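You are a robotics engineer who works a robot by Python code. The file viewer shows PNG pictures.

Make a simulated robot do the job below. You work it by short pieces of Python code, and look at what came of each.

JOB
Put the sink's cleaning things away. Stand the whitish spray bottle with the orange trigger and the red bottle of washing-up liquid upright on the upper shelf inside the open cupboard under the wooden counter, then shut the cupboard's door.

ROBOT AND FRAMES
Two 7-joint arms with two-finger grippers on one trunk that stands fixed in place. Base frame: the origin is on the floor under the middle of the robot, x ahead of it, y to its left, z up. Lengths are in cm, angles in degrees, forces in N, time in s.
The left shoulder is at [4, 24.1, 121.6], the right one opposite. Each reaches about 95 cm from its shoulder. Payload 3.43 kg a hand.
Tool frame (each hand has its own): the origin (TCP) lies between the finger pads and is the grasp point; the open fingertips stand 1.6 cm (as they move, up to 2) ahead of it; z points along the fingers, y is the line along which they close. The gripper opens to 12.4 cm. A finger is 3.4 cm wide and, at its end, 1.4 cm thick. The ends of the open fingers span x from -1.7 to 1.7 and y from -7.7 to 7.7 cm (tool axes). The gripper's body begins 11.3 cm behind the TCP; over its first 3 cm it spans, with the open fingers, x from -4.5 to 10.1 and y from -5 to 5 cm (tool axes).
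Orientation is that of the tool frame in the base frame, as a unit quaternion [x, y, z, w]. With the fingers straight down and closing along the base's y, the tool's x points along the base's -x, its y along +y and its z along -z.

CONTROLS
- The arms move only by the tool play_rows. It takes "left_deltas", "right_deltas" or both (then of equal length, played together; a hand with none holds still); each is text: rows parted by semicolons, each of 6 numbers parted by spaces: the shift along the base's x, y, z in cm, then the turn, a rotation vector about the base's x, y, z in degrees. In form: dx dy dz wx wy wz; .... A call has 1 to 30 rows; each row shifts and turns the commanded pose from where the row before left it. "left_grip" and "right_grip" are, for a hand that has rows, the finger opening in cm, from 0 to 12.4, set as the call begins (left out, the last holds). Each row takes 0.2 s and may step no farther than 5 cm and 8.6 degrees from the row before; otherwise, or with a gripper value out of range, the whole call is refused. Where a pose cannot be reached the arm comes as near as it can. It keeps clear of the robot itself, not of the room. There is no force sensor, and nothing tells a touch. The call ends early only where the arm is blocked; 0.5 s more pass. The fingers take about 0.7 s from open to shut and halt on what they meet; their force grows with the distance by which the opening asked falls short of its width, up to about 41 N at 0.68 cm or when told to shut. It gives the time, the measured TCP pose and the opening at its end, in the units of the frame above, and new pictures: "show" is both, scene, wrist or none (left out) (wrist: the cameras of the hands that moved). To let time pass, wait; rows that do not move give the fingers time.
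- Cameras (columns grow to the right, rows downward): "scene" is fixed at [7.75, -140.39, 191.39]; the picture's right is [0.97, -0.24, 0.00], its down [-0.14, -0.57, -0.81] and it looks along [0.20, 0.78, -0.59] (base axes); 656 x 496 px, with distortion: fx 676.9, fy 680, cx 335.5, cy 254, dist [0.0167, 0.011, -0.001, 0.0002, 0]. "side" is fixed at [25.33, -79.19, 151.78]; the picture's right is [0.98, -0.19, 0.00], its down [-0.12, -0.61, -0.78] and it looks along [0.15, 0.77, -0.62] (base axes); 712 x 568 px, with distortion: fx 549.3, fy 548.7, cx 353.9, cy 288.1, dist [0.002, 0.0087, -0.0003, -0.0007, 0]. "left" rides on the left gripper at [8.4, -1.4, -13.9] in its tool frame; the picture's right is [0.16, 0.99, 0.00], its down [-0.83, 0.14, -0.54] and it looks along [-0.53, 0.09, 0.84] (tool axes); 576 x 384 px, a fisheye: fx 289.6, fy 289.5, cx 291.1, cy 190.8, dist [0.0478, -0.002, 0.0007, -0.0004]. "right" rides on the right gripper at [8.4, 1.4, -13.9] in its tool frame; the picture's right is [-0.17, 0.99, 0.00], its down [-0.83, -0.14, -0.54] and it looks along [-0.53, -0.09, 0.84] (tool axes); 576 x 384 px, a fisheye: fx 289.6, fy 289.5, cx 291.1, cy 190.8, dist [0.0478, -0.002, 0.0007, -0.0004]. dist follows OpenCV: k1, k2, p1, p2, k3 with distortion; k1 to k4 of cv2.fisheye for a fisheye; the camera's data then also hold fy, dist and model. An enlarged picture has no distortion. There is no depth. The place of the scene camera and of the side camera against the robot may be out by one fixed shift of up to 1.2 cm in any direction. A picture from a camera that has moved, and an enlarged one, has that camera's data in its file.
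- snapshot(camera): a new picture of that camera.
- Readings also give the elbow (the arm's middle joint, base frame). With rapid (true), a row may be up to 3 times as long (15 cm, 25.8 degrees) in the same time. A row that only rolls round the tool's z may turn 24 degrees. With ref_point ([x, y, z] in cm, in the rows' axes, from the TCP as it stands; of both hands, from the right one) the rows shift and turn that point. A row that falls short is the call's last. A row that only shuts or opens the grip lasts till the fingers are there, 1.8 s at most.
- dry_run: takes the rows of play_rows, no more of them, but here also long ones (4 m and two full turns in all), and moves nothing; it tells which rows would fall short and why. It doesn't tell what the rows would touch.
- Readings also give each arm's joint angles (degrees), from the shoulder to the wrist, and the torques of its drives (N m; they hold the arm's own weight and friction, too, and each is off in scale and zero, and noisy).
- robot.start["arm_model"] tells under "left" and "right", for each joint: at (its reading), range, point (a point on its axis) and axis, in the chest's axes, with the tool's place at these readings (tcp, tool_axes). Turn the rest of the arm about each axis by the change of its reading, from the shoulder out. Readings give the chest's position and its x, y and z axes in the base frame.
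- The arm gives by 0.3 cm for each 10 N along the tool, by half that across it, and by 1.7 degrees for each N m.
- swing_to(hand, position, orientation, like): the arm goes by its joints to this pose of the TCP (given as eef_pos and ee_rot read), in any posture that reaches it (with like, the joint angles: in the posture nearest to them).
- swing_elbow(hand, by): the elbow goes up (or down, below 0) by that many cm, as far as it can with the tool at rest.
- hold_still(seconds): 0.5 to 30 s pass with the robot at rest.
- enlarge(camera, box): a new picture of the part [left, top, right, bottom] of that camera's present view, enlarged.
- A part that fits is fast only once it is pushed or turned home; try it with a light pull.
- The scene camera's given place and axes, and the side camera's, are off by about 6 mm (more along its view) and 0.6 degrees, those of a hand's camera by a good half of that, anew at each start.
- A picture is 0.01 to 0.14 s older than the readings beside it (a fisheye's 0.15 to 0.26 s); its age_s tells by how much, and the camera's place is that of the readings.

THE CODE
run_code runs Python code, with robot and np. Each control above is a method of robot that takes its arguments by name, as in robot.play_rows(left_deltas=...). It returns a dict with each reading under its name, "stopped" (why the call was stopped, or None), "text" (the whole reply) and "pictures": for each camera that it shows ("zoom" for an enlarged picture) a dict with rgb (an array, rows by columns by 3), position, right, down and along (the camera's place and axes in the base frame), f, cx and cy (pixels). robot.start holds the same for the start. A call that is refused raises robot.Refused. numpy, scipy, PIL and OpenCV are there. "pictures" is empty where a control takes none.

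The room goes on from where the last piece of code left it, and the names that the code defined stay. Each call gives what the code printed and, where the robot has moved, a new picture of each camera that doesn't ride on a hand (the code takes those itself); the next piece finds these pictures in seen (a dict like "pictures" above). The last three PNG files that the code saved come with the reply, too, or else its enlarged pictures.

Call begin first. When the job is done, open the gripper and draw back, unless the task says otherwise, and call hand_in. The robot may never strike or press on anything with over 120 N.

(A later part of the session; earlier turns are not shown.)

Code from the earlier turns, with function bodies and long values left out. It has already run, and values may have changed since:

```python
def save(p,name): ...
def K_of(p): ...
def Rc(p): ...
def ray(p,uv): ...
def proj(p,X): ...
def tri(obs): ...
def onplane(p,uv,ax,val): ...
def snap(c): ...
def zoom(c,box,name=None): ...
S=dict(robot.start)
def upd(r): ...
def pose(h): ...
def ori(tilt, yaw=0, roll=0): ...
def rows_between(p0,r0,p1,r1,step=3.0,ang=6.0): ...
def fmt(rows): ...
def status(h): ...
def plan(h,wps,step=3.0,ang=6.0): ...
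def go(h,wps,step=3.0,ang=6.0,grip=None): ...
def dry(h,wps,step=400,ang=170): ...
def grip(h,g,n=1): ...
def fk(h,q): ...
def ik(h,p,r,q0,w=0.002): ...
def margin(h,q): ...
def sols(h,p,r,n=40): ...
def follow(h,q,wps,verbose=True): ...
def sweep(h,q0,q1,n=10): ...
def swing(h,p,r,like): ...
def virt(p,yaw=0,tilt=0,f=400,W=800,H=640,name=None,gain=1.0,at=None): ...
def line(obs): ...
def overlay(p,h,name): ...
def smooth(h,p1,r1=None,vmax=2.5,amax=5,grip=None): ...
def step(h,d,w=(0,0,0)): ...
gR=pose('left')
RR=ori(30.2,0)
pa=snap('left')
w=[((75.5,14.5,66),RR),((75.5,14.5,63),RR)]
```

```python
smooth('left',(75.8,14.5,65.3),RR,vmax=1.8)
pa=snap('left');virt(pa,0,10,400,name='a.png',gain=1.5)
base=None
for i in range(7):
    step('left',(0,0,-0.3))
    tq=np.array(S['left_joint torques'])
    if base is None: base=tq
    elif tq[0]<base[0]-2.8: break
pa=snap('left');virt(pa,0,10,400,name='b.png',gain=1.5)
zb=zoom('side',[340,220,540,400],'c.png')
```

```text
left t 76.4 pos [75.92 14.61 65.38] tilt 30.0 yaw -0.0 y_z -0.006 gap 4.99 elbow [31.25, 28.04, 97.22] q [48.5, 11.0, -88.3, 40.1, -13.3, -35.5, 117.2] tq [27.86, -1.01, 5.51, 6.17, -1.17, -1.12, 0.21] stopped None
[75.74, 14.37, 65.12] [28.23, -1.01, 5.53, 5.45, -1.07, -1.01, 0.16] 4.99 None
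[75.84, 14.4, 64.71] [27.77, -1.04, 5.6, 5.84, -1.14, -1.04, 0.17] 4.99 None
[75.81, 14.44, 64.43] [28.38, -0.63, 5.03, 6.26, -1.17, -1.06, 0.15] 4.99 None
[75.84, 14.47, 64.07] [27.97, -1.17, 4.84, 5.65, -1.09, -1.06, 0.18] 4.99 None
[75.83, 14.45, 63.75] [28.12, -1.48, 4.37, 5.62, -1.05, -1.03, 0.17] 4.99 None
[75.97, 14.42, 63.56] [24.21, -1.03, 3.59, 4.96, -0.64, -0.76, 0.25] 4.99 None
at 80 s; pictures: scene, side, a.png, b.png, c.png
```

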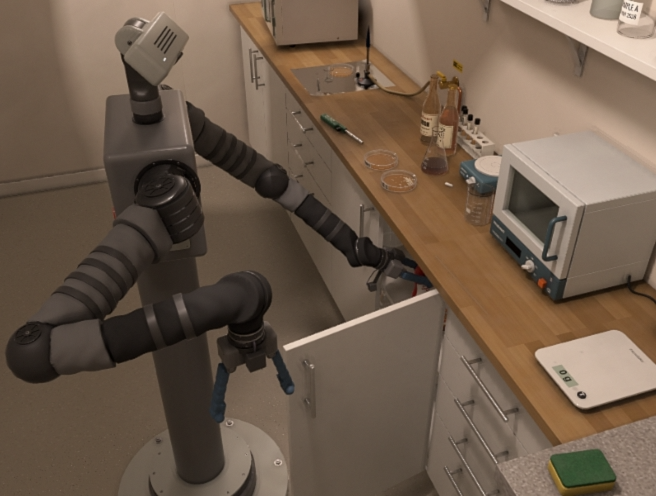

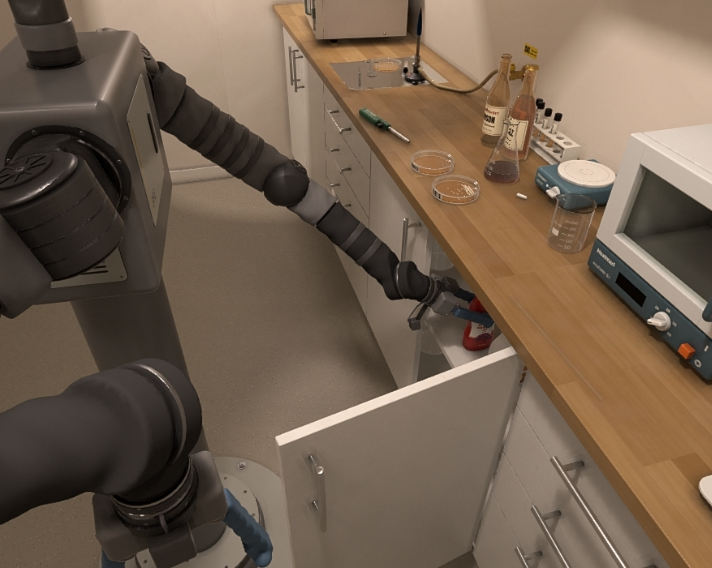

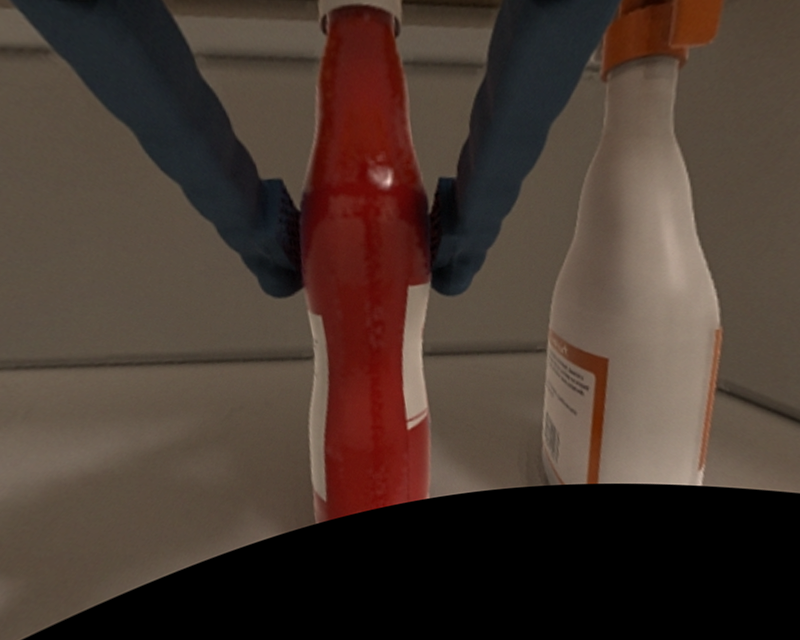

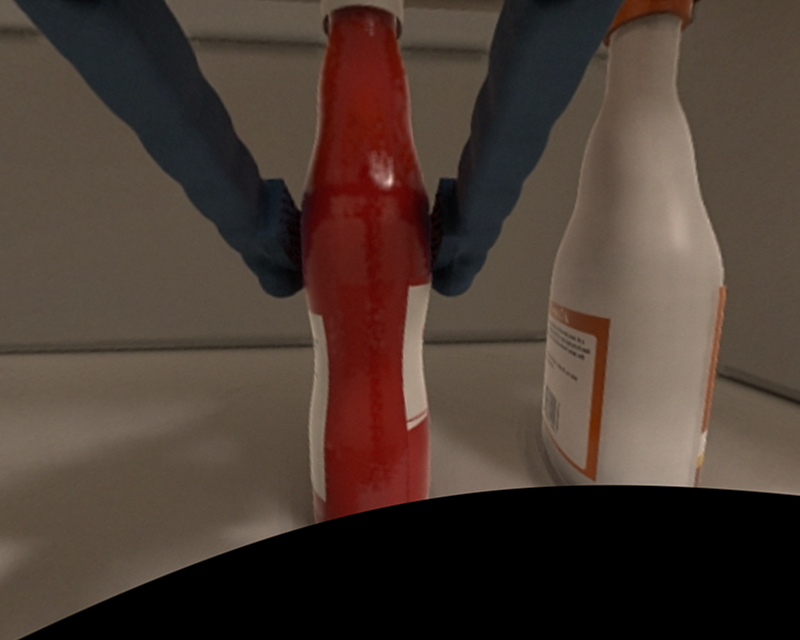

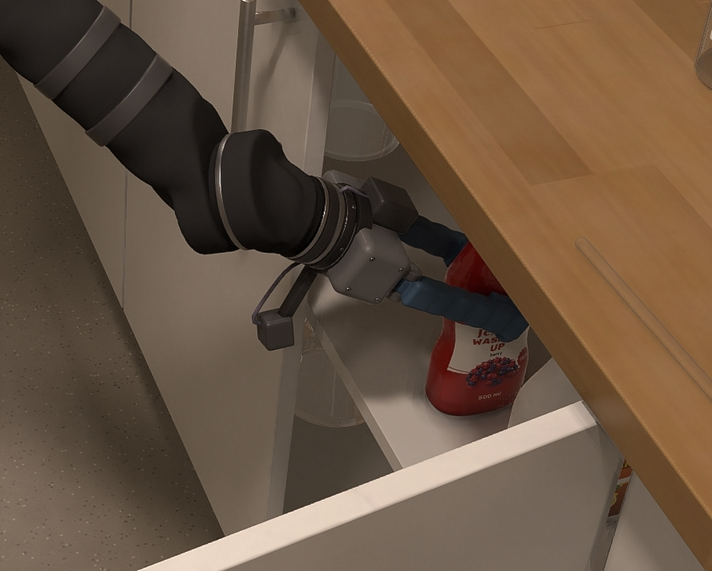

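```python
grip('left',5.7,3)
grip('left',8.5,3)
p,_=pose('left')
smooth('left',p+[-12,0,1],RR,vmax=1.5)
smooth('left',(50,12,69),ori(35,-3),vmax=2.5)
pl17=snap('left');v17=virt(pl17,-3,10,500,name='a.png',gain=1.3)
zb=zoom('side',[380,240,560,400],'b.png')
```

```text
left t 81.6 pos [75.85 14.49 63.5 ] tilt 30.1 yaw -0.2 y_z -0.003 gap 5.72 elbow [31.08, 25.6, 96.86] q [47.4, 7.2, -88.3, 32.1, -19.8, -31.5, 121.6] tq [24.5, -0.31, 3.07, 5.09, -0.56, -0.69, 0.14] stopped None
left t 82.8 pos [75.85 14.49 63.51] tilt 30.1 yaw -0.2 y_z -0.003 gap 8.48 elbow [31.08, 25.6, 96.86] q [47.4, 7.2, -88.3, 32.1, -19.8, -31.5, 121.6] tq [24.5, -0.65, 3.42, 5.51, -0.52, -0.72, 0.12] stopped None
left t 85.8 pos [63.76 14.65 64.7 ] tilt 30.2 yaw -0.2 y_z -0.003 gap 8.48 elbow [26.43, 37.05, 95.25] q [39.5, 25.4, -87.6, 73.2, -10.3, -58.2, 120.8] tq [19.08, 1.35, 6.41, 7.99, -0.92, -0.72, 0.12] stopped None
left t 88.2 pos [50.05 11.75 68.88] tilt 34.9 yaw -2.6 y_z -0.002 gap 8.48 elbow [20.25, 42.48, 94.19] q [30.4, 35.1, -85.4, 104.2, -1.3, -79.1, 115.8] tq [13.95, 2.42, 5.82, 10.27, -0.98, -0.63, 0.19] stopped None
at 88 s; pictures: scene, side, a.png, b.png
```

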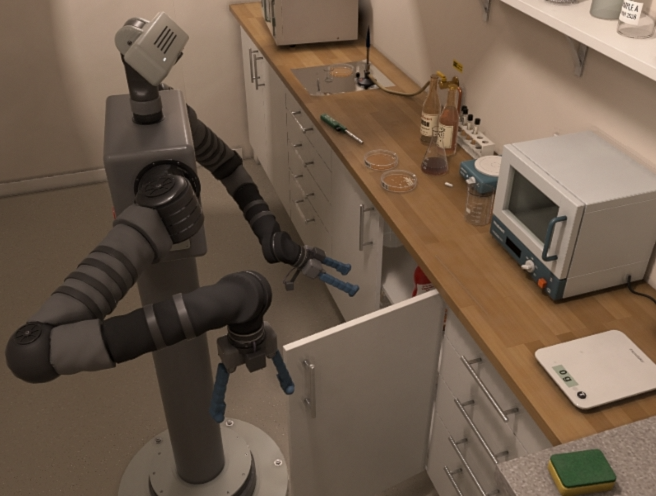

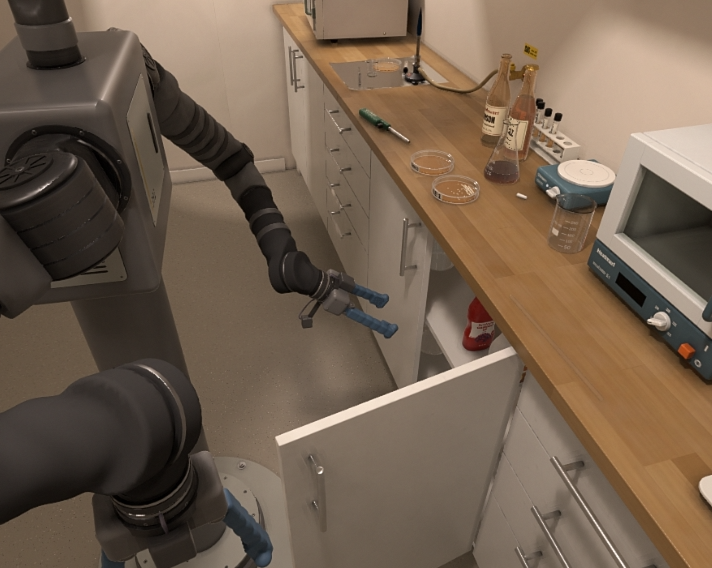

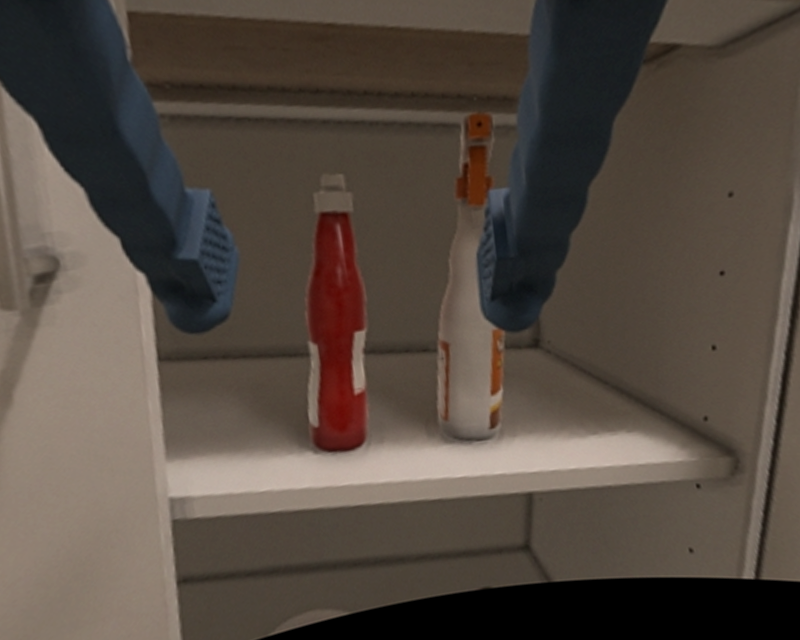

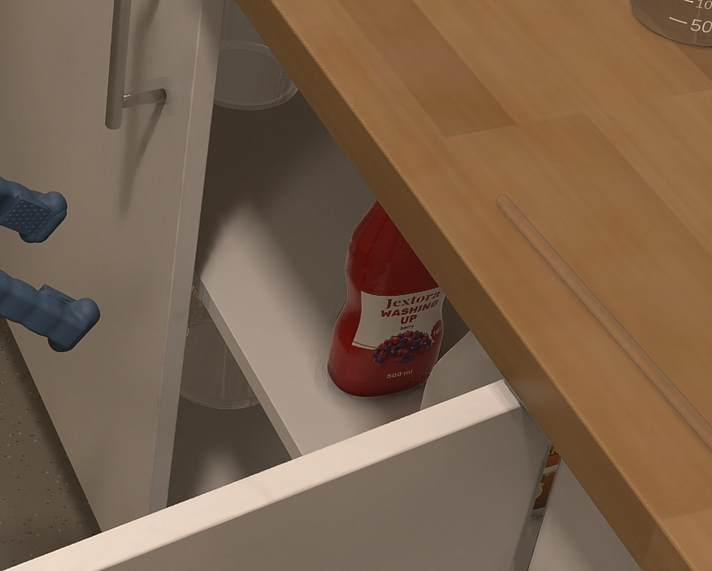

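```python
print('red foot',onplane(v17,(339,450),2,51.9),'spray foot',onplane(v17,(468,440),2,51.9))
w=[((40,25,72),ori(35,-15)),((38,42,74),ori(35,-45))]
r=dry('left',w);follow('left',S['left_joint angles'],w)
H=np.array([66.5,-20.0])
def doorpt(phi,rad,off,z):
    u=np.array([np.cos(np.radians(phi)),np.sin(np.radians(phi))]);n=np.array([-u[1],u[0]])  # outward normal
    return np.r_[H+rad*u+off*n,z]
print(doorpt(195,44.5,0,86),doorpt(94.7,44.5,0,86))
for name,r0,r1 in [('camtop',180,180),('to270',180,270),('to360',180,360),('to90',180,90)]:
    w=[((28,-52,95),ori(75,85,180)),(doorpt(195,30,8,76),ori(50,85,r0))]
    for s in np.linspace(0,1,5)[1:]:
        phi=195-100.3*s
        w.append((doorpt(phi,30,1.8,76),ori(50-10*s,85-80*s,r0+(r1-r0)*s)))
    print(name);follow('right',S['right_joint angles'],w)
```

```text
red foot [73.63 14.16 51.9 ] spray foot [75.1   2.94 51.9 ]
every row is in reach
[40 25 72] [ 28.  65. -94. 122. -23. -59. 119.] err 0.00 margin 22 elbow [ 13.  56. 105.] wrist [21. 30. 86.]
[38 42 74] [  81.   83. -147.  107. -103.  -28.  172.] err 4.01 margin 0 elbow [  9.  60. 118.] wrist [22. 52. 88.]
[ 23.51630073 -31.51744751  86.        ] [62.85373637 24.35036371 86.        ]
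camtop
[ 28 -52  95] [ 122.  114. -116.  118. -125.  119. -117.] err 0.00 margin 8 elbow [ -6. -59. 114.] wrist [ 27. -58. 119.]
[ 40. -35.  76.] [  90.   73. -137.   97.  -46.   44. -120.] err 0.00 margin 0 elbow [ 17. -59. 119.] wrist [ 38. -51.  95.]
[ 37. -17.  76.] [  83.   61. -139.  124.    3.  -16. -115.] err 0.01 margin 0 elbow [ 23. -55. 117.] wrist [ 30. -32.  94.]
[41. -4. 76.] [  64.   42. -117.  125.   13.  -55.  -87.] err 0.00 margin 16 elbow [ 30. -47. 108.] wrist [ 29. -16.  93.]
[50.  5. 76.] [  58.   21. -104.  107.   25.  -78.  -72.] err 0.00 margin 23 elbow [ 33. -35. 102.] wrist [34. -2. 93.]
[62. 10. 76.] [ 57.   3. -96.  76.  30. -82. -66.] err 0.00 margin 26 elbow [ 35. -23. 101.] wrist [44.  8. 92.]
to270
[ 28 -52  95] [ 122.  114. -116.  118. -125.  119. -117.] err 0.00 margin 8 elbow [ -6. -59. 114.] wrist [ 27. -58. 119.]
[ 40. -35.  76.] [  90.   73. -137.   97.  -46.   44. -120.] err 0.00 margin 0 elbow [ 17. -59. 119.] wrist [ 38. -51.  95.]
[ 37. -17.  76.] [  84.   60. -140.  124.   -0.  -16.  -89.] err 0.01 margin 0 elbow [ 24. -55. 117.] wrist [ 30. -32.  94.]
[41. -4. 76.] [  60.   44. -112.  125.   14.  -55.  -47.] err 0.00 margin 14 elbow [ 28. -47. 106.] wrist [ 29. -16.  93.]
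[50.  5. 76.] [ 47.  23. -92. 107.  23. -78. -16.] err 0.00 margin 22 elbow [ 30. -35.  98.] wrist [34. -2. 93.]
[62. 10. 76.] [ 44.   2. -77.  76.  18. -82.   8.] err 0.00 margin 25 elbow [ 30. -22.  95.] wrist [44.  8. 92.]
to360
[ 28 -52  95] [ 122.  114. -116.  118. -125.  119. -117.] err 0.00 margin 8 elbow [ -6. -59. 114.] wrist [ 27. -58. 119.]
[ 40. -35.  76.] [  90.   73. -137.   97.  -46.   44. -120.] err 0.00 margin 0 elbow [ 17. -59. 119.] wrist [ 38. -51.  95.]
[ 37. -17.  76.] [  88.   58. -145.  124.  -12.  -16.  -54.] err 0.07 margin 0 elbow [ 25. -54. 118.] wrist [ 30. -32.  94.]
[41. -4. 76.] [  60.   44. -112.  125.   14.  -55.   -2.] err 0.00 margin 7 elbow [ 28. -47. 106.] wrist [ 29. -16.  93.]
[50.  5. 76.] [ 40.  22. -84. 107.  22. -78.  44.] err 0.00 margin 21 elbow [ 27. -35.  95.] wrist [34. -2. 93.]
[62. 10. 76.] [ 34.  -2. -62.  76.   8. -79.  85.] err 0.00 margin 21 elbow [ 26. -20.  92.] wrist [44.  8. 92.]
to90
[ 28 -52  95] [ 122.  114. -116.  118. -125.  119. -117.] err 0.00 margin 8 elbow [ -6. -59. 114.] wrist [ 27. -58. 119.]
[ 40. -35.  76.] [  90.   73. -137.   97.  -46.   44. -120.] err 0.00 margin 0 elbow [ 17. -59. 119.] wrist [ 38. -51.  95.]
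[ 37. -17.  76.] [  83.   61. -138.  124.    4.  -16. -140.] err 0.02 margin 0 elbow [ 23. -55. 117.] wrist [ 30. -32.  94.]
[41. -4. 76.] [  69.   40. -123.  125.   10.  -56. -126.] err 0.00 margin 15 elbow [ 31. -46. 109.] wrist [ 29. -16.  93.]
[50.  5. 76.] [  69.   17. -117.  107.   27.  -76. -127.] err 0.00 margin 23 elbow [ 37. -32. 107.] wrist [34. -2. 93.]
[62. 10. 76.] [  71.   -1. -116.   76.   41.  -77. -141.] err 0.00 margin 22 elbow [ 38. -20. 108.] wrist [44.  8. 92.]
at 88 s; pictures: scene, side
```

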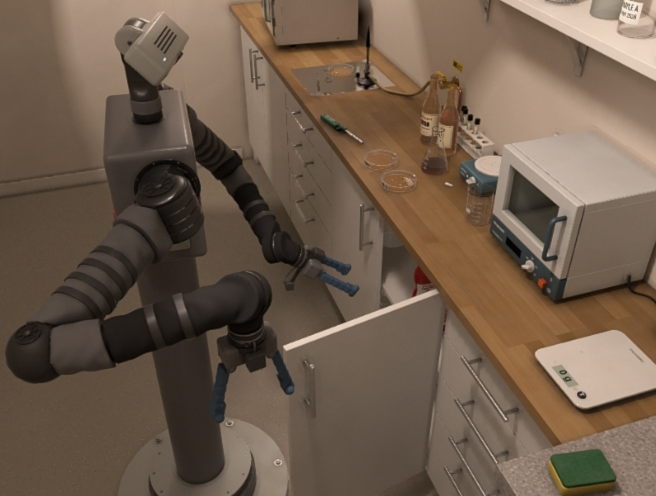

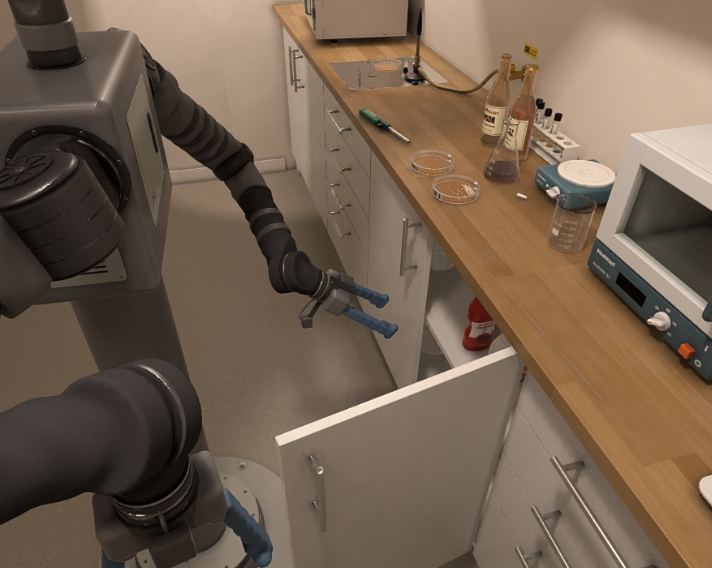

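```python
w=[((40,25,70),ori(35,-10)),((40,40,68),ori(35,-15))]
r=dry('left',w)
if 'every row' in r['text']: go('left',w)
def arc(roll0,roll1,n=4):
    w=[]
    for s in np.linspace(0,1,n+1):
        phi=195-100.3*s
        w.append((doorpt(phi,30,1.8,76),ori(50-10*s,80-75*s,roll0+(roll1-roll0)*s)))
    return w
pre=np.array([38,-43,80.])
for roll in (0,180):
    for q0 in ([30,60,-70,100,0,-90,100],[30,60,-70,100,0,-90,-80],[40,60,-80,100,-120,90,-100],[40,60,-80,100,-120,90,60],[40,60,-80,100,140,90,-100]):
        q,e=ik('right',pre,ori(50,80,roll),np.array(q0,float))
        if e<0.1: print(roll,q.round(),round(margin('right',q)),fk('right',q)[2][3].round())
```

```text
every row is in reach
left t 91.1 pos [39.93 40.03 68.05] tilt 34.8 yaw -15.2 y_z 0.000 gap 8.48 elbow [9.16, 58.86, 110.48] q [26.0, 75.3, -94.0, 104.5, -56.3, -40.2, 147.4] tq [7.59, 15.39, 4.2, 6.43, -0.35, -0.87, 0.08] stopped None
0 [ 39.  87. -74.  95. -63.  60.  63.] 49 [  8. -60. 118.]
0 [-17.  65.   5.  95. 131. -88. -61.] 33 [  3. -57. 106.]
0 [ 38.  87. -74.  95. -63.  60.  63.] 49 [  8. -60. 118.]
0 [ 46.  87. -82.  95. 150. -60. -85.] 14 [  8. -60. 118.]
180 [-17.  65.   5.  95. 131. -88. 119.] 33 [  3. -57. 106.]
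180 [  39.   87.  -74.   95.  -63.   60. -117.] 49 [  8. -60. 118.]
180 [  38.   87.  -73.   95.  -63.   60. -117.] 49 [  8. -60. 118.]
180 [  35.   87.  -70.   95.  -63.   61. -117.] 49 [  8. -60. 118.]
at 91 s; pictures: scene, side
```

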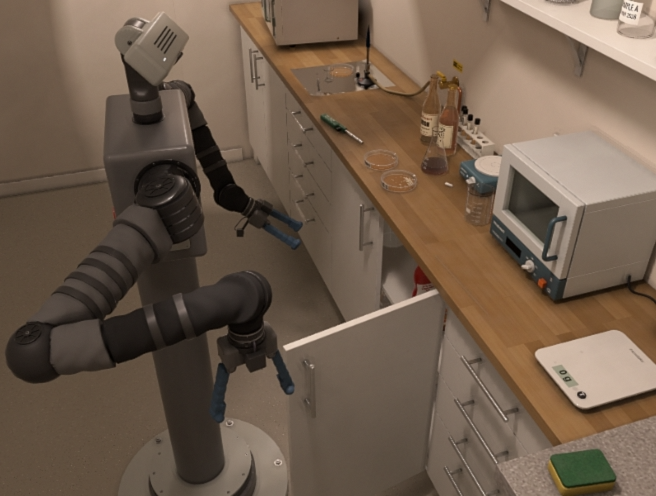

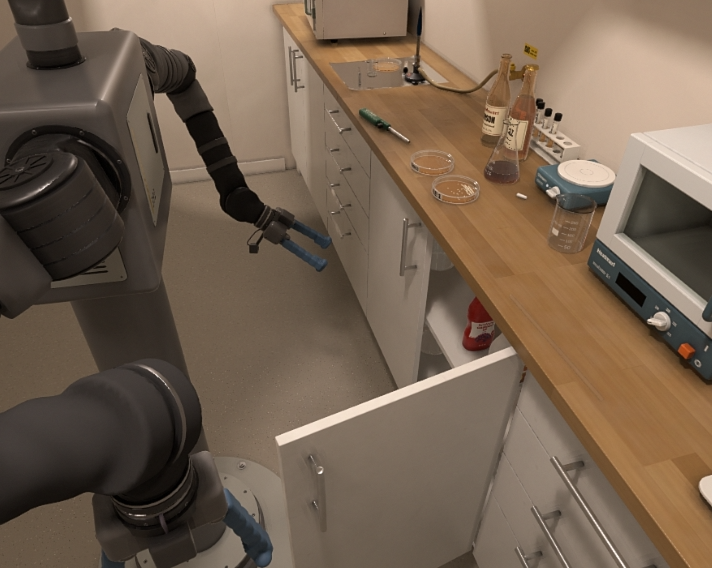

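```python
def arc(t0,t1,y0,y1,roll0,roll1,n=5,rad=30):
    w=[]
    for s in np.linspace(0,1,n+1):
        phi=195-100.3*s
        w.append((doorpt(phi,rad,1.8,76),ori(t0+(t1-t0)*s,y0+(y1-y0)*s,roll0+(roll1-roll0)*s)))
    return w
for (t0,t1,y0,y1) in [(35,35,80,15),(30,30,65,10)]:
    q,e=ik('right',pre,ori(t0,y0,0),np.array([39,87,-74,95,-63,60,63.]));print(t0,y0,q.round(),e)
    follow('right',q,arc(t0,t1,y0,y1,0,0))
```

```text
35 80 [ 33.  83. -73.  83. -45.  72.  39.] 0.0007032334062588689
[ 38. -30.  76.] [ 32.  76. -76.  98. -46.  47.  56.] err 0.00 margin 46 elbow [ 11. -59. 112.] wrist [ 35. -49.  90.]
[ 36. -19.  76.] [ 37.  73. -89. 117. -47.  10.  85.] err 0.00 margin 27 elbow [ 12. -58. 111.] wrist [ 29. -38.  90.]
[39. -9. 76.] [  53.   57. -111.  123.  -18.  -30.   88.] err 0.00 margin 21 elbow [ 21. -53. 107.] wrist [ 27. -25.  90.]
[44.  0. 76.] [  50.   39. -104.  118.    0.  -56.   94.] err 0.00 margin 22 elbow [ 27. -45. 101.] wrist [ 29. -13.  90.]
[52.  6. 76.] [ 49.  22. -96. 103.  11. -68.  99.] err 0.00 margin 30 elbow [ 30. -35.  98.] wrist [35. -3. 90.]
[62. 10. 76.] [ 51.   8. -90.  80.  16. -70. 102.] err 0.00 margin 31 elbow [ 33. -26.  98.] wrist [43.  5. 90.]
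30 65 [ 28.  87. -77.  89. -20.  58.  34.] 0.0012268709892697773
[ 38. -30.  76.] [ 27.  79. -79. 103. -14.  32.  40.] err 0.00 margin 41 elbow [  9. -59. 113.] wrist [ 29. -49.  88.]
[ 36. -19.  76.] [  1.  70. -55. 120.   3.  -1.  37.] err 0.00 margin 24 elbow [  6. -58. 107.] wrist [ 24. -36.  88.]
[39. -9. 76.] [ -3.  49. -50. 124.   3. -30.  44.] err 0.00 margin 20 elbow [  5. -50.  96.] wrist [ 23. -23.  88.]
[44.  0. 76.] [ -0.  26. -50. 117.  -0. -49.  48.] err 0.00 margin 21 elbow [  6. -38.  88.] wrist [ 26. -11.  88.]
[52.  6. 76.] [  6.   6. -47. 101.  -9. -56.  53.] err 0.00 margin 29 elbow [ 10. -26.  85.] wrist [32. -1. 88.]
[62. 10. 76.] [ 17.  -8. -42.  78. -19. -56.  62.] err 0.00 margin 15 elbow [ 17. -17.  88.] wrist [41.  6. 88.]
at 91 s; pictures: none, as the robot has not moved
```

```python
qs=np.array(S['right_joint angles'])
pre2=np.array([30,-48,95.])
q,e=ik('right',pre2,ori(55,75,0),np.array([45,90,-75,100,-70,70,60.]));print(q.round(),e)
sweep('right',qs,q)
qpre=q
follow('right',q,[((38,-40,78),ori(35,80,0))])
```

```text
[ 49. 112. -74. 113. -64.  70.  67.] 0.00034717980118699227
0.0 tcp [ 14. -52.  95.] z [-0. -0. -1.] elbow [-19. -52. 115.] wrist [ 14. -51. 120.]
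0.1 tcp [ 15. -52.  95.] z [-0.02  0.05 -1.  ] elbow [-18. -53. 118.] wrist [ 15. -53. 120.]
0.2 tcp [ 15. -52.  96.] z [-0.03  0.1  -0.99] elbow [-17. -54. 120.] wrist [ 16. -54. 120.]
0.3 tcp [ 16. -51.  96.] z [-0.04  0.16 -0.99] elbow [-16. -55. 122.] wrist [ 17. -55. 120.]
0.4 tcp [ 18. -51.  96.] z [-0.03  0.22 -0.97] elbow [-15. -56. 124.] wrist [ 19. -56. 120.]
0.5 tcp [ 19. -51.  96.] z [-0.02  0.28 -0.96] elbow [-13. -56. 126.] wrist [ 20. -57. 120.]
0.6 tcp [ 21. -50.  96.] z [-0.    0.35 -0.94] elbow [-11. -57. 127.] wrist [ 21. -58. 119.]
0.7 tcp [ 23. -49.  96.] z [ 0.02  0.41 -0.91] elbow [ -9. -58. 128.] wrist [ 23. -59. 118.]
0.8 tcp [ 25. -49.  96.] z [ 0.06  0.46 -0.88] elbow [ -8. -58. 129.] wrist [ 24. -60. 118.]
0.9 tcp [ 28. -48.  96.] z [ 0.1   0.51 -0.85] elbow [ -6. -59. 129.] wrist [ 25. -61. 116.]
1.0 tcp [ 30. -48.  95.] z [ 0.15  0.55 -0.82] elbow [ -4. -59. 129.] wrist [ 26. -62. 115.]
[ 38 -40  78] [ 43.  81. -86.  86. -41.  65.  40.] err 0.00 margin 34 elbow [ 10. -60. 115.] wrist [ 35. -60.  92.]
at 91 s; pictures: none, as the robot has not moved
```

```python
grip('right',0.0,1)
ok=swing('right',pre2,ori(55,75,0),qpre)
if ok:
    w=[((38,-40,78),ori(35,80,0))]+arc(35,35,80,10,0,0,n=10)
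    dry('right',w)
    pr3=snap('right');vr3=virt(pr3,75,25,400,name='a.png',gain=1.1)
```

```text
right t 92.5 pos [ 14.27 -51.57  95.07] tilt 89.8 yaw -127.6 y_z -0.003 gap 0.02 elbow [-18.78, -52.47, 115.29] q [104.0, 134.8, -99.6, 141.1, -137.8, 121.4, -139.9] tq [-6.34, -3.76, 8.53, 0.87, -0.21, 0.24, -0.05] stopped None
right t 97.2 pos [ 30.03 -48.    95.06] tilt 55.0 yaw 74.7 y_z -0.002 gap 0.02 elbow [-3.59, -59.17, 129.88] q [46.7, 112.4, -72.4, 112.7, -63.1, 69.1, 67.4] tq [4.24, 11.03, 9.89, -0.22, 0.46, 0.44, -0.09] stopped None
every row is in reach
at 97 s; pictures: scene, side, a.png
```

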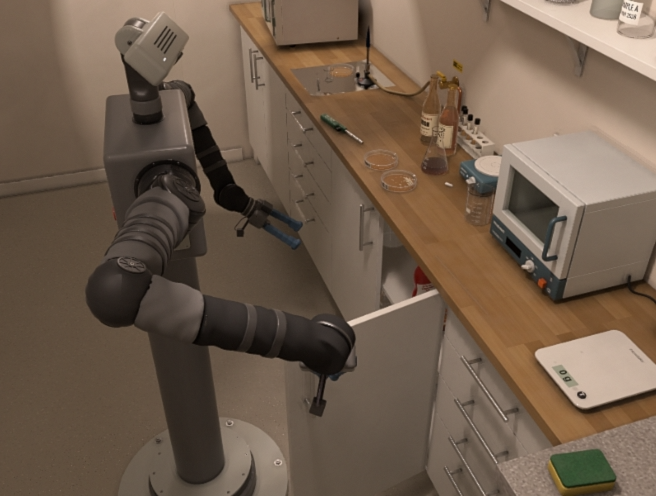

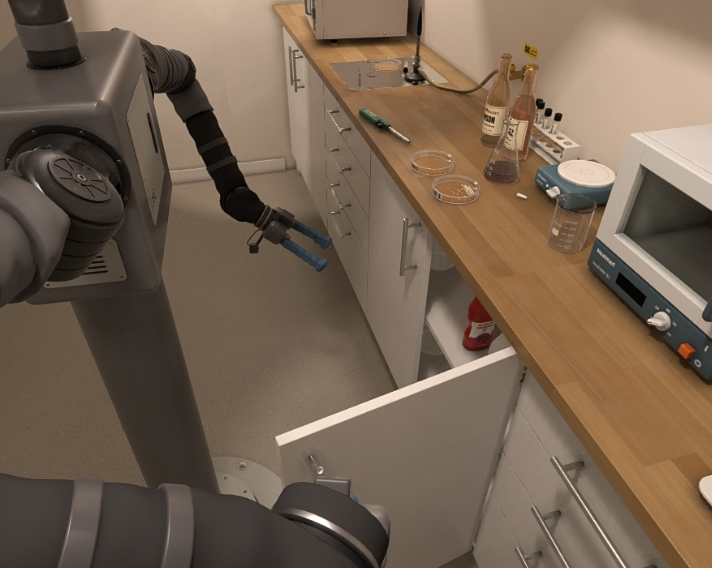

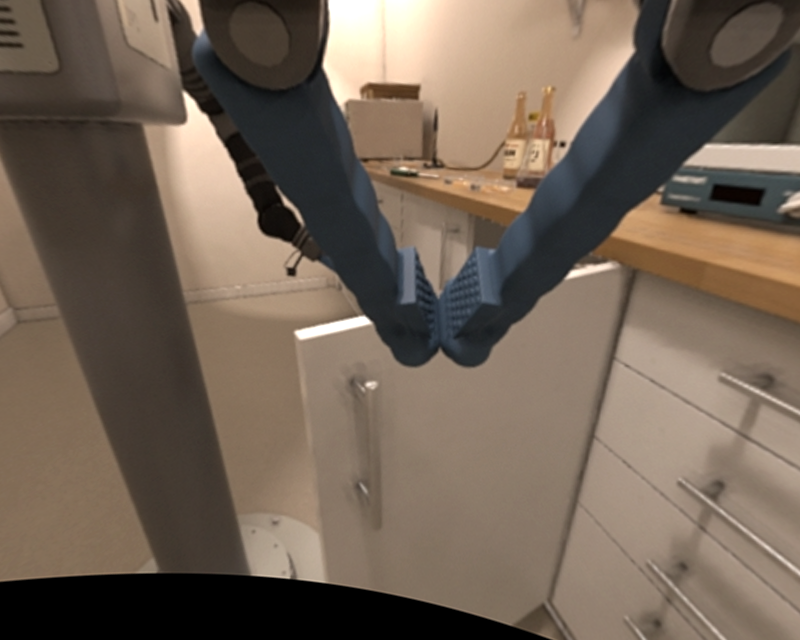

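```python
def dpose(phi,off=2.3,rad=30,z=77):
    s=(195-phi)/100.3
    return doorpt(phi,rad,off,z),ori(35,80-70*s,0)
smooth('right',(39.5,-38,78),ori(35,80,0),vmax=3)
p,r=dpose(195,4.0)
smooth('right',p,r,vmax=1.5)
pa=snap('right');virt(pa,80,10,400,name='a.png',gain=1.1)
w=[dpose(f) for f in np.arange(195,149,-2.5)]
rows=plan('right',w,step=3,ang=6);print(len(rows))
print(robot.dry_run(right_deltas=fmt(rows))['text'])
go('right',w)
pa=snap('right');virt(pa,50,10,400,name='b.png',gain=1.1)
pa=snap('left');virt(pa,-45,0,400,name='c.png',gain=1.2)
```

```text
right t 100.0 pos [ 39.45 -38.03  77.93] tilt 35.0 yaw 79.9 y_z -0.001 gap 0.02 elbow [11.0, -59.52, 114.1] q [40.3, 78.6, -81.5, 86.8, -43.7, 62.7, 44.9] tq [14.03, 11.75, 8.56, 1.19, 0.62, 0.79, -0.04] stopped None
right t 101.9 pos [ 38.5  -31.54  76.93] tilt 35.2 yaw 80.2 y_z -0.001 gap 0.02 elbow [11.43, -59.2, 113.31] q [38.8, 77.2, -82.0, 96.3, -43.7, 50.3, 53.4] tq [13.19, 10.79, 8.69, 2.41, 0.74, 0.69, -0.05] stopped None
19
every row is in reach
right t 106.2 pos [39.4  -7.11 77.06] tilt 34.7 yaw 48.8 y_z 0.005 gap 0.02 elbow [23.22, -51.4, 106.63] q [55.0, 52.9, -112.7, 125.3, -13.0, -41.8, 94.2] tq [15.94, 2.27, 7.76, 4.92, -0.9, 0.15, 0.0] stopped None
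at 106 s; pictures: scene, side, a.png, b.png, c.png
```

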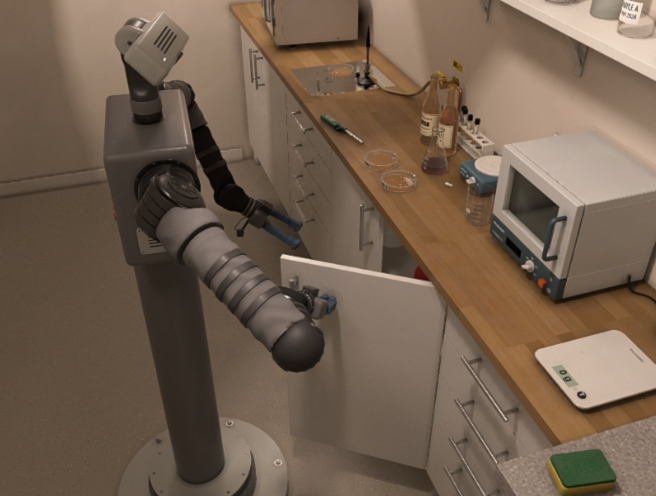

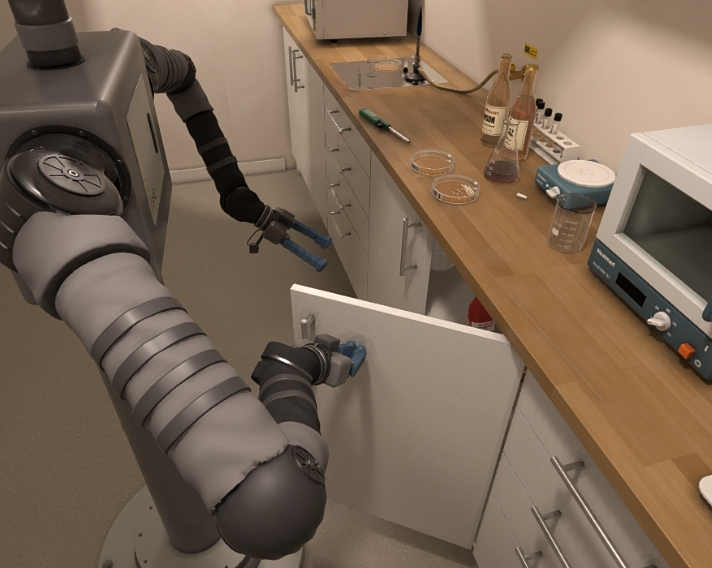

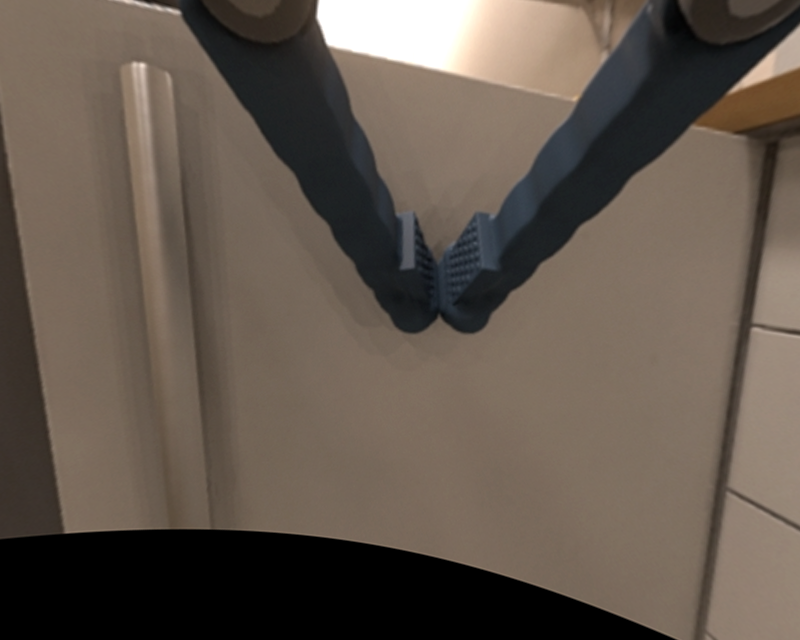

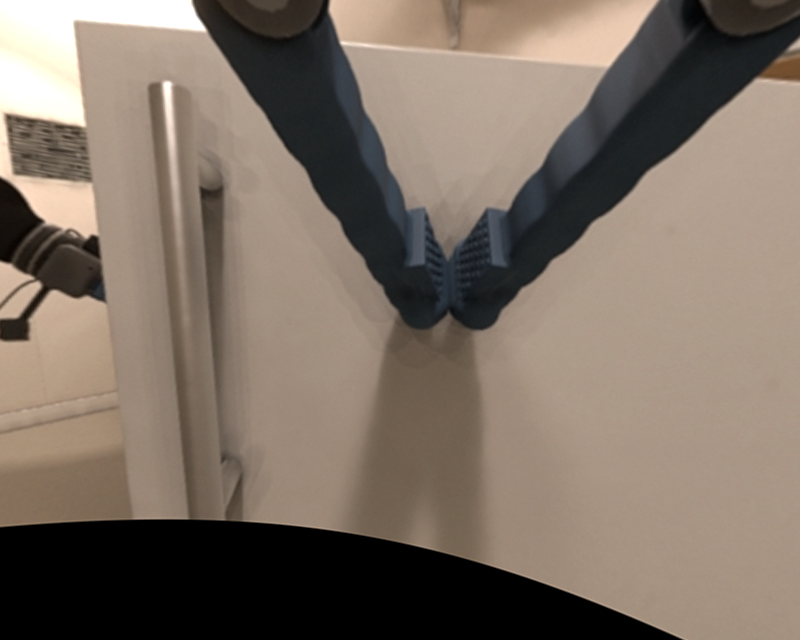

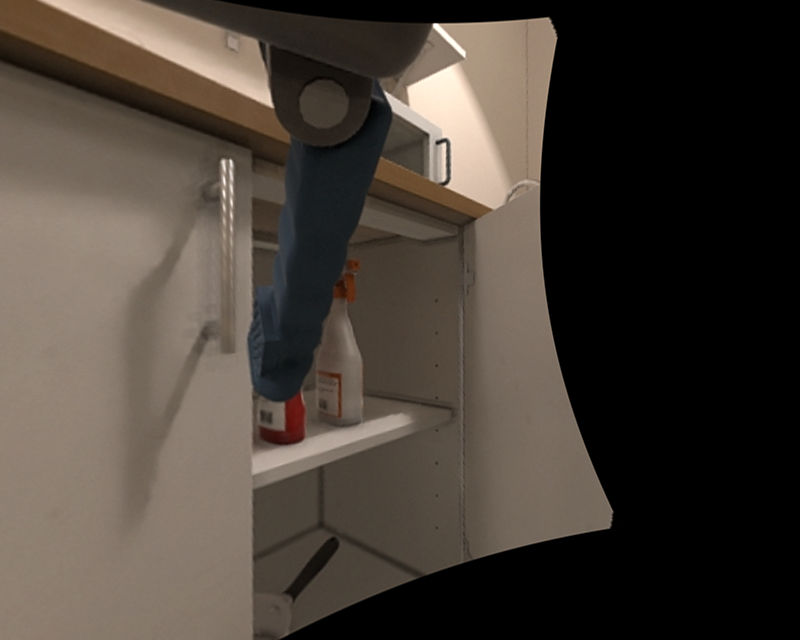

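```python
fs=list(np.arange(147.5,112,-2.5))+[110.5,108.7,107.1,105.7,104.5,103.6,103]
w=[dpose(f) for f in fs]
rows=plan('right',w);print(robot.dry_run(right_deltas=fmt(rows))['text'])
go('right',w)
pa=snap('right');virt(pa,15,10,400,name='a.png',gain=1.1)
pa=snap('left');virt(pa,-45,0,400,name='b.png',gain=1.2)
zb=zoom('side',[340,190,560,420],'c.png')
```

```text
every row is in reach
right t 111.2 pos [57.55  8.82 77.06] tilt 35.0 yaw 16.1 y_z 0.002 gap 0.02 elbow [32.01, -28.62, 98.37] q [50.3, 12.1, -92.4, 91.1, 17.1, -78.0, 106.1] tq [25.22, -4.58, 8.99, 4.24, -1.45, 0.2, -0.09] stopped None
at 112 s; pictures: scene, side, a.png, b.png, c.png
```

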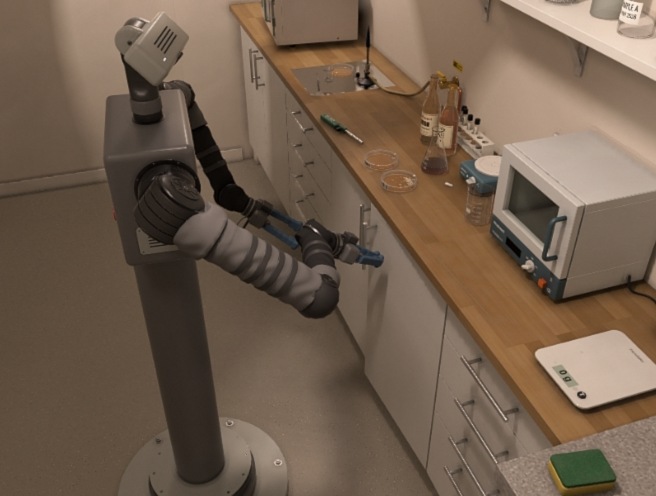

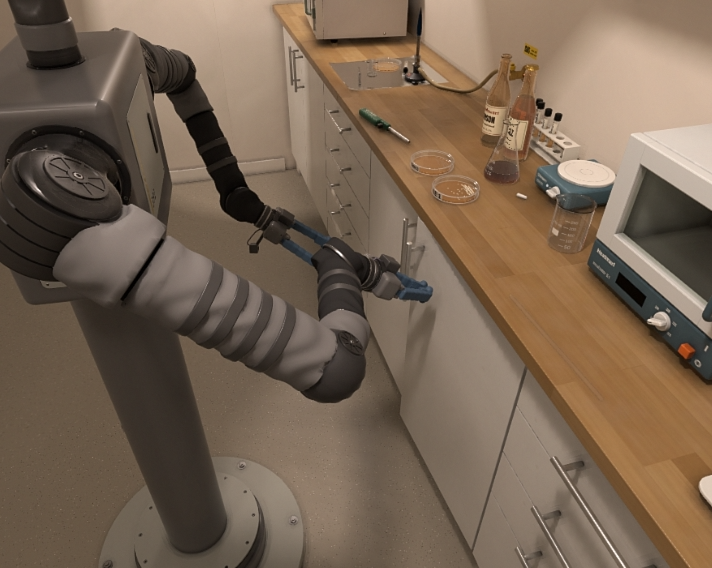

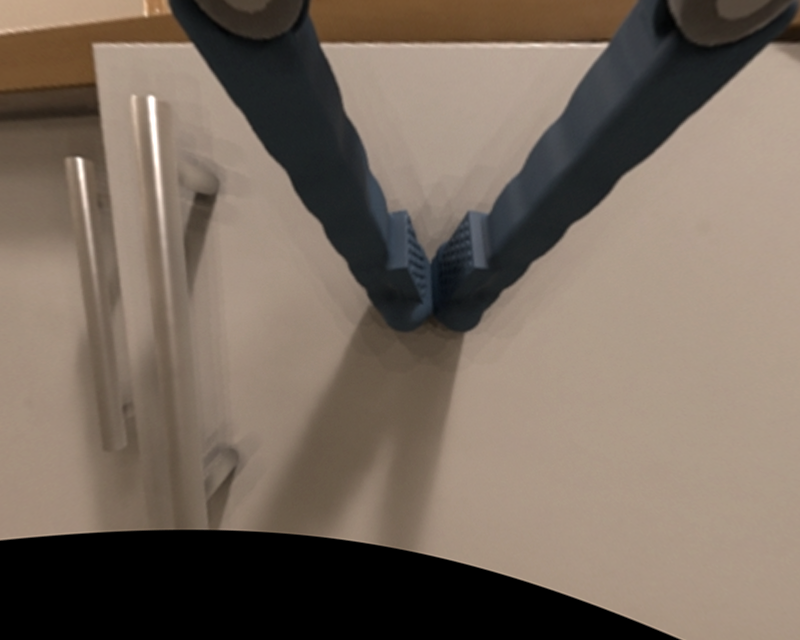

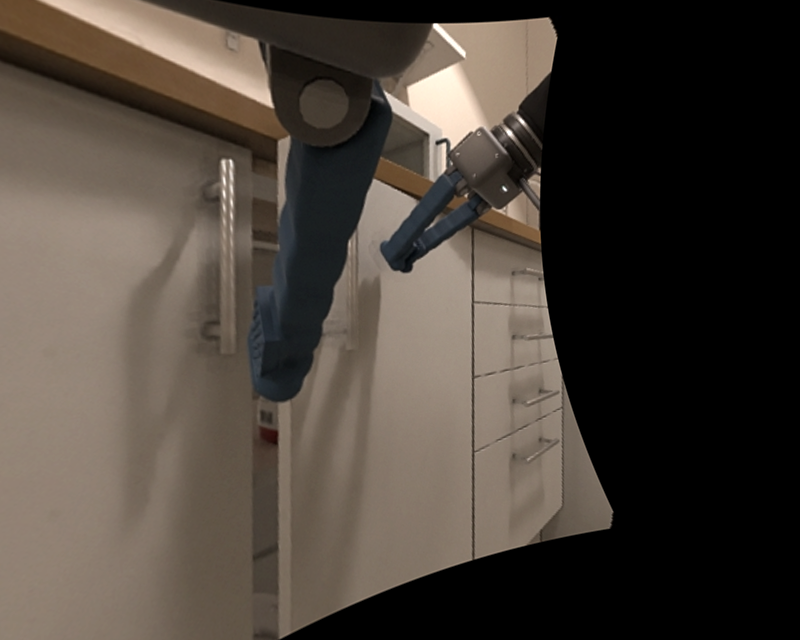

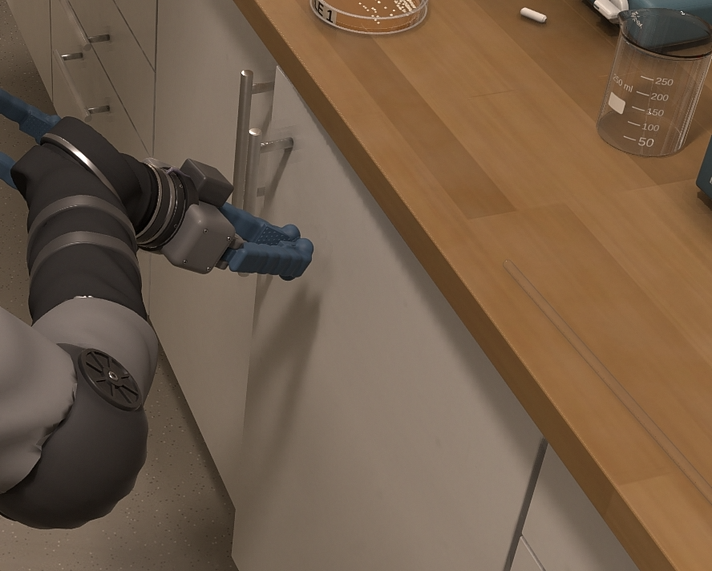

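```python
d=np.array([np.cos(np.radians(8)),np.sin(np.radians(8)),0])
step('right',d*0.8);step('right',d*0.8)
base=np.array(S['right_joint torques'])
for i in range(14):
    step('right',d*0.3)
    tq=np.array(S['right_joint torques'])
    if abs(tq[0]-base[0])>3.5 or abs(tq[3]-base[3])>3: break
pa=snap('right');virt(pa,15,10,400,name='a.png',gain=1.1)
pa=snap('left');virt(pa,-45,0,400,name='b.png',gain=1.2)
zb=zoom('side',[340,190,560,420],'c.png')
```

```text
[58.42, 8.89, 77.02] [26.01, -3.36, 9.51, 4.13, -1.21, 0.23, -0.17] 0.02 None
[59.18, 8.95, 77.09] [26.45, -3.43, 8.78, 4.85, -1.42, 0.17, -0.02] 0.02 None
[59.4, 8.97, 77.04] [27.0, -4.25, 9.3, 3.98, -1.18, 0.23, -0.01] 0.02 None
[59.92, 9.09, 76.99] [26.85, -3.82, 9.49, 4.3, -1.27, 0.24, 0.0] 0.02 None
[60.11, 9.0, 77.03] [26.53, -4.33, 9.68, 3.82, -1.28, 0.19, -0.04] 0.02 None
[60.31, 9.0, 76.92] [27.23, -4.06, 9.25, 4.07, -1.14, 0.23, -0.07] 0.02 None
[60.79, 9.01, 77.04] [27.3, -4.91, 9.54, 3.62, -1.31, 0.16, -0.05] 0.02 None
[60.98, 9.18, 77.02] [27.5, -4.23, 9.35, 4.16, -1.4, 0.26, -0.14] 0.02 None
[61.35, 9.25, 76.95] [27.66, -3.68, 9.54, 3.89, -1.35, 0.25, -0.11] 0.02 None
[61.65, 9.28, 76.95] [28.0, -4.71, 9.07, 4.02, -1.35, 0.21, -0.09] 0.02 None
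[61.98, 9.33, 76.97] [28.21, -4.62, 9.2, 3.35, -1.33, 0.28, -0.1] 0.02 None
[62.13, 9.43, 77.0] [27.45, -4.61, 9.51, 3.48, -1.3, 0.21, -0.1] 0.02 None
[62.43, 9.47, 76.88] [28.1, -3.97, 9.14, 3.83, -1.23, 0.19, -0.03] 0.02 None
[62.57, 9.54, 76.98] [28.41, -4.71, 9.86, 3.27, -1.58, 0.28, -0.05] 0.02 None
[62.59, 9.58, 76.99] [32.44, -4.1, 11.34, 1.79, -2.4, 0.05, -0.16] 0.02 None
at 120 s; pictures: scene, side, a.png, b.png, c.png
```

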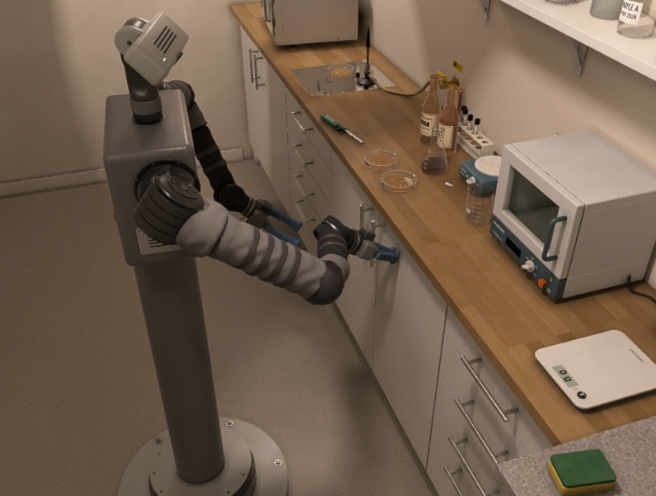

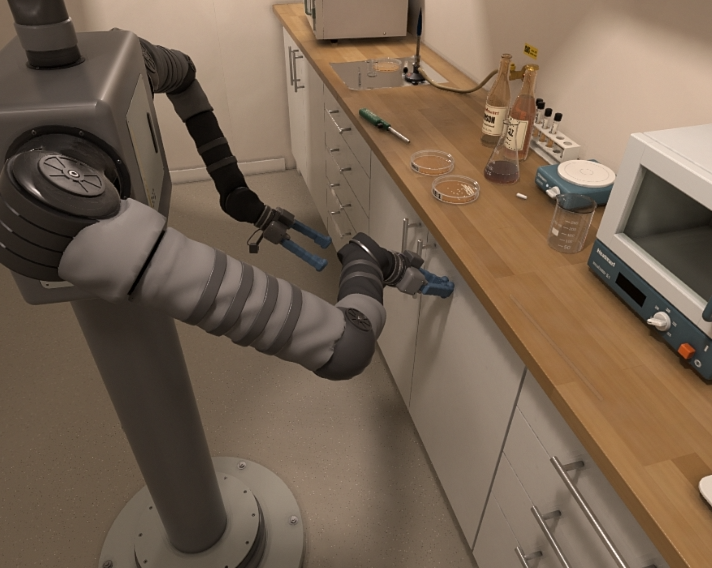

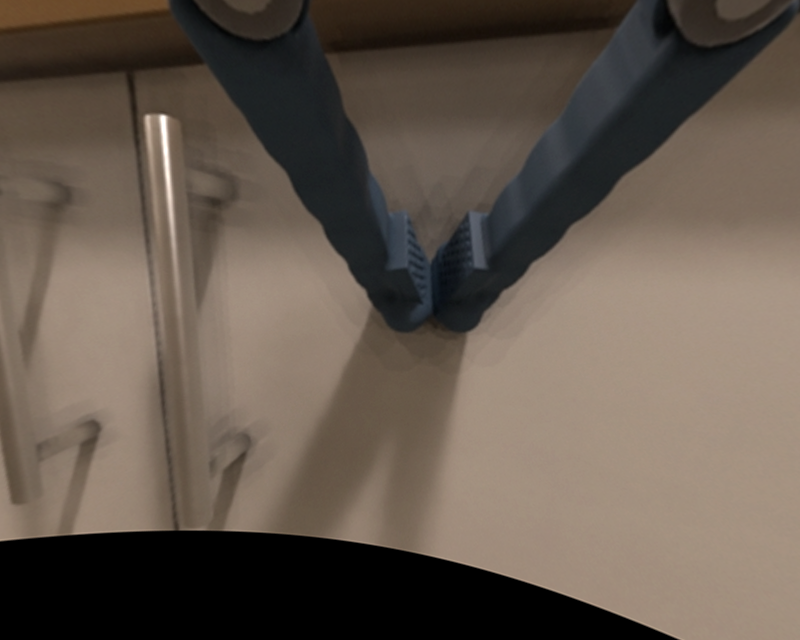

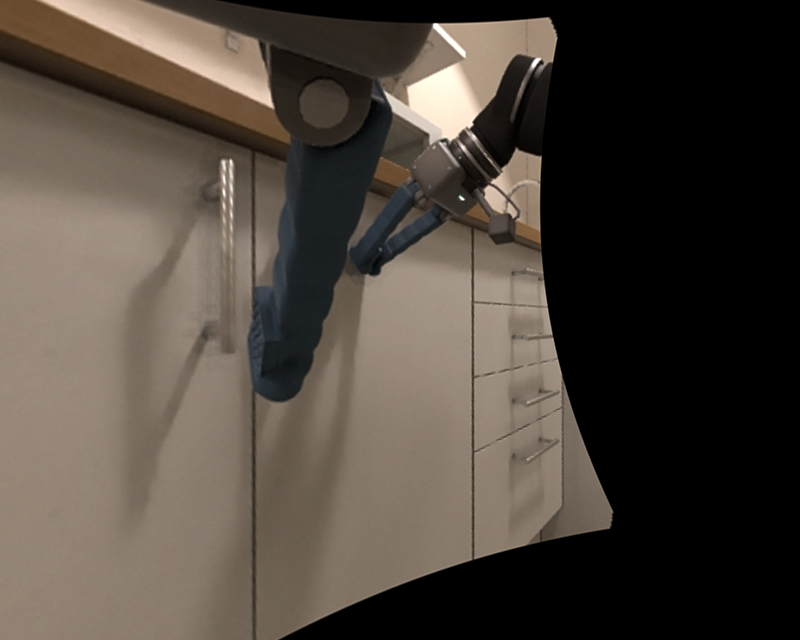

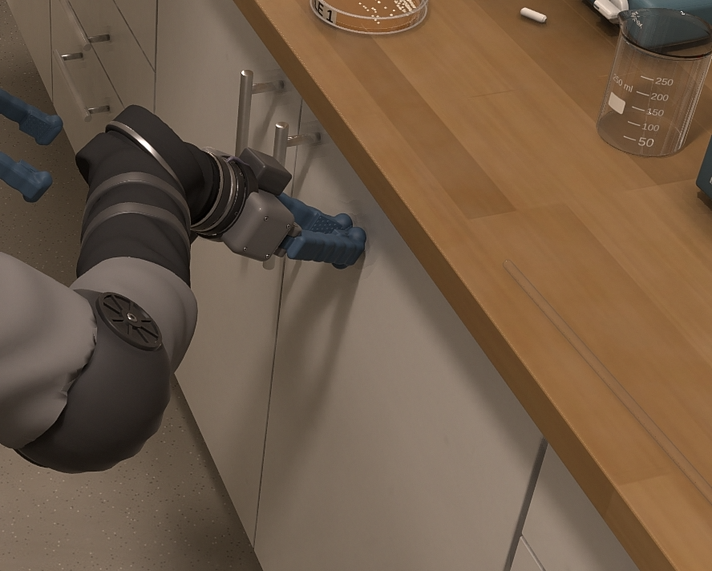

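```python
p,r=pose('right')
smooth('right',p-d*5,r,vmax=1.2)
smooth('right',(44,-8,80),ori(35,20,0),vmax=3)
grip('right',12.4,1);grip('left',12.4,1)
upd(robot.hold_still(seconds=3))
pa=snap('right');virt(pa,25,10,400,name='a.png',gain=1.1)
pa=snap('left');virt(pa,-35,5,400,name='b.png',gain=1.2)
zb=zoom('side',[360,100,620,440],'c.png')
```

```text
right t 122.1 pos [58.07  8.83 76.94] tilt 35.0 yaw 16.1 y_z 0.002 gap 0.02 elbow [31.95, -28.67, 98.32] q [50.6, 12.1, -92.2, 90.3, 17.2, -77.1, 105.5] tq [24.97, -3.86, 9.72, 4.47, -1.52, 0.07, 0.04] stopped None
right t 124.8 pos [44.04 -8.1  80.03] tilt 35.0 yaw 19.6 y_z -0.002 gap 0.02 elbow [23.79, -47.4, 101.06] q [45.0, 44.1, -98.2, 129.0, 7.8, -83.3, 109.7] tq [15.99, 2.43, 8.0, 5.32, -1.51, -0.06, -0.04] stopped None
right t 126.2 pos [44.03 -8.09 80.04] tilt 35.0 yaw 19.6 y_z -0.002 gap 12.35 elbow [23.79, -47.4, 101.06] q [44.9, 44.1, -98.2, 129.0, 7.9, -83.4, 109.7] tq [17.1, 2.59, 7.75, 5.3, -1.4, 0.07, -0.06] stopped None
left t 127.0 pos [39.95 40.06 68.06] tilt 35.4 yaw -15.0 y_z 0.003 gap 12.36 elbow [9.08, 58.61, 110.5] q [26.3, 75.4, -94.0, 104.8, -55.3, -39.6, 146.3] tq [8.65, 15.09, 4.53, 6.68, -0.51, -0.83, 0.11] stopped None
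at 130 s; pictures: scene, side, a.png, b.png, c.png
```

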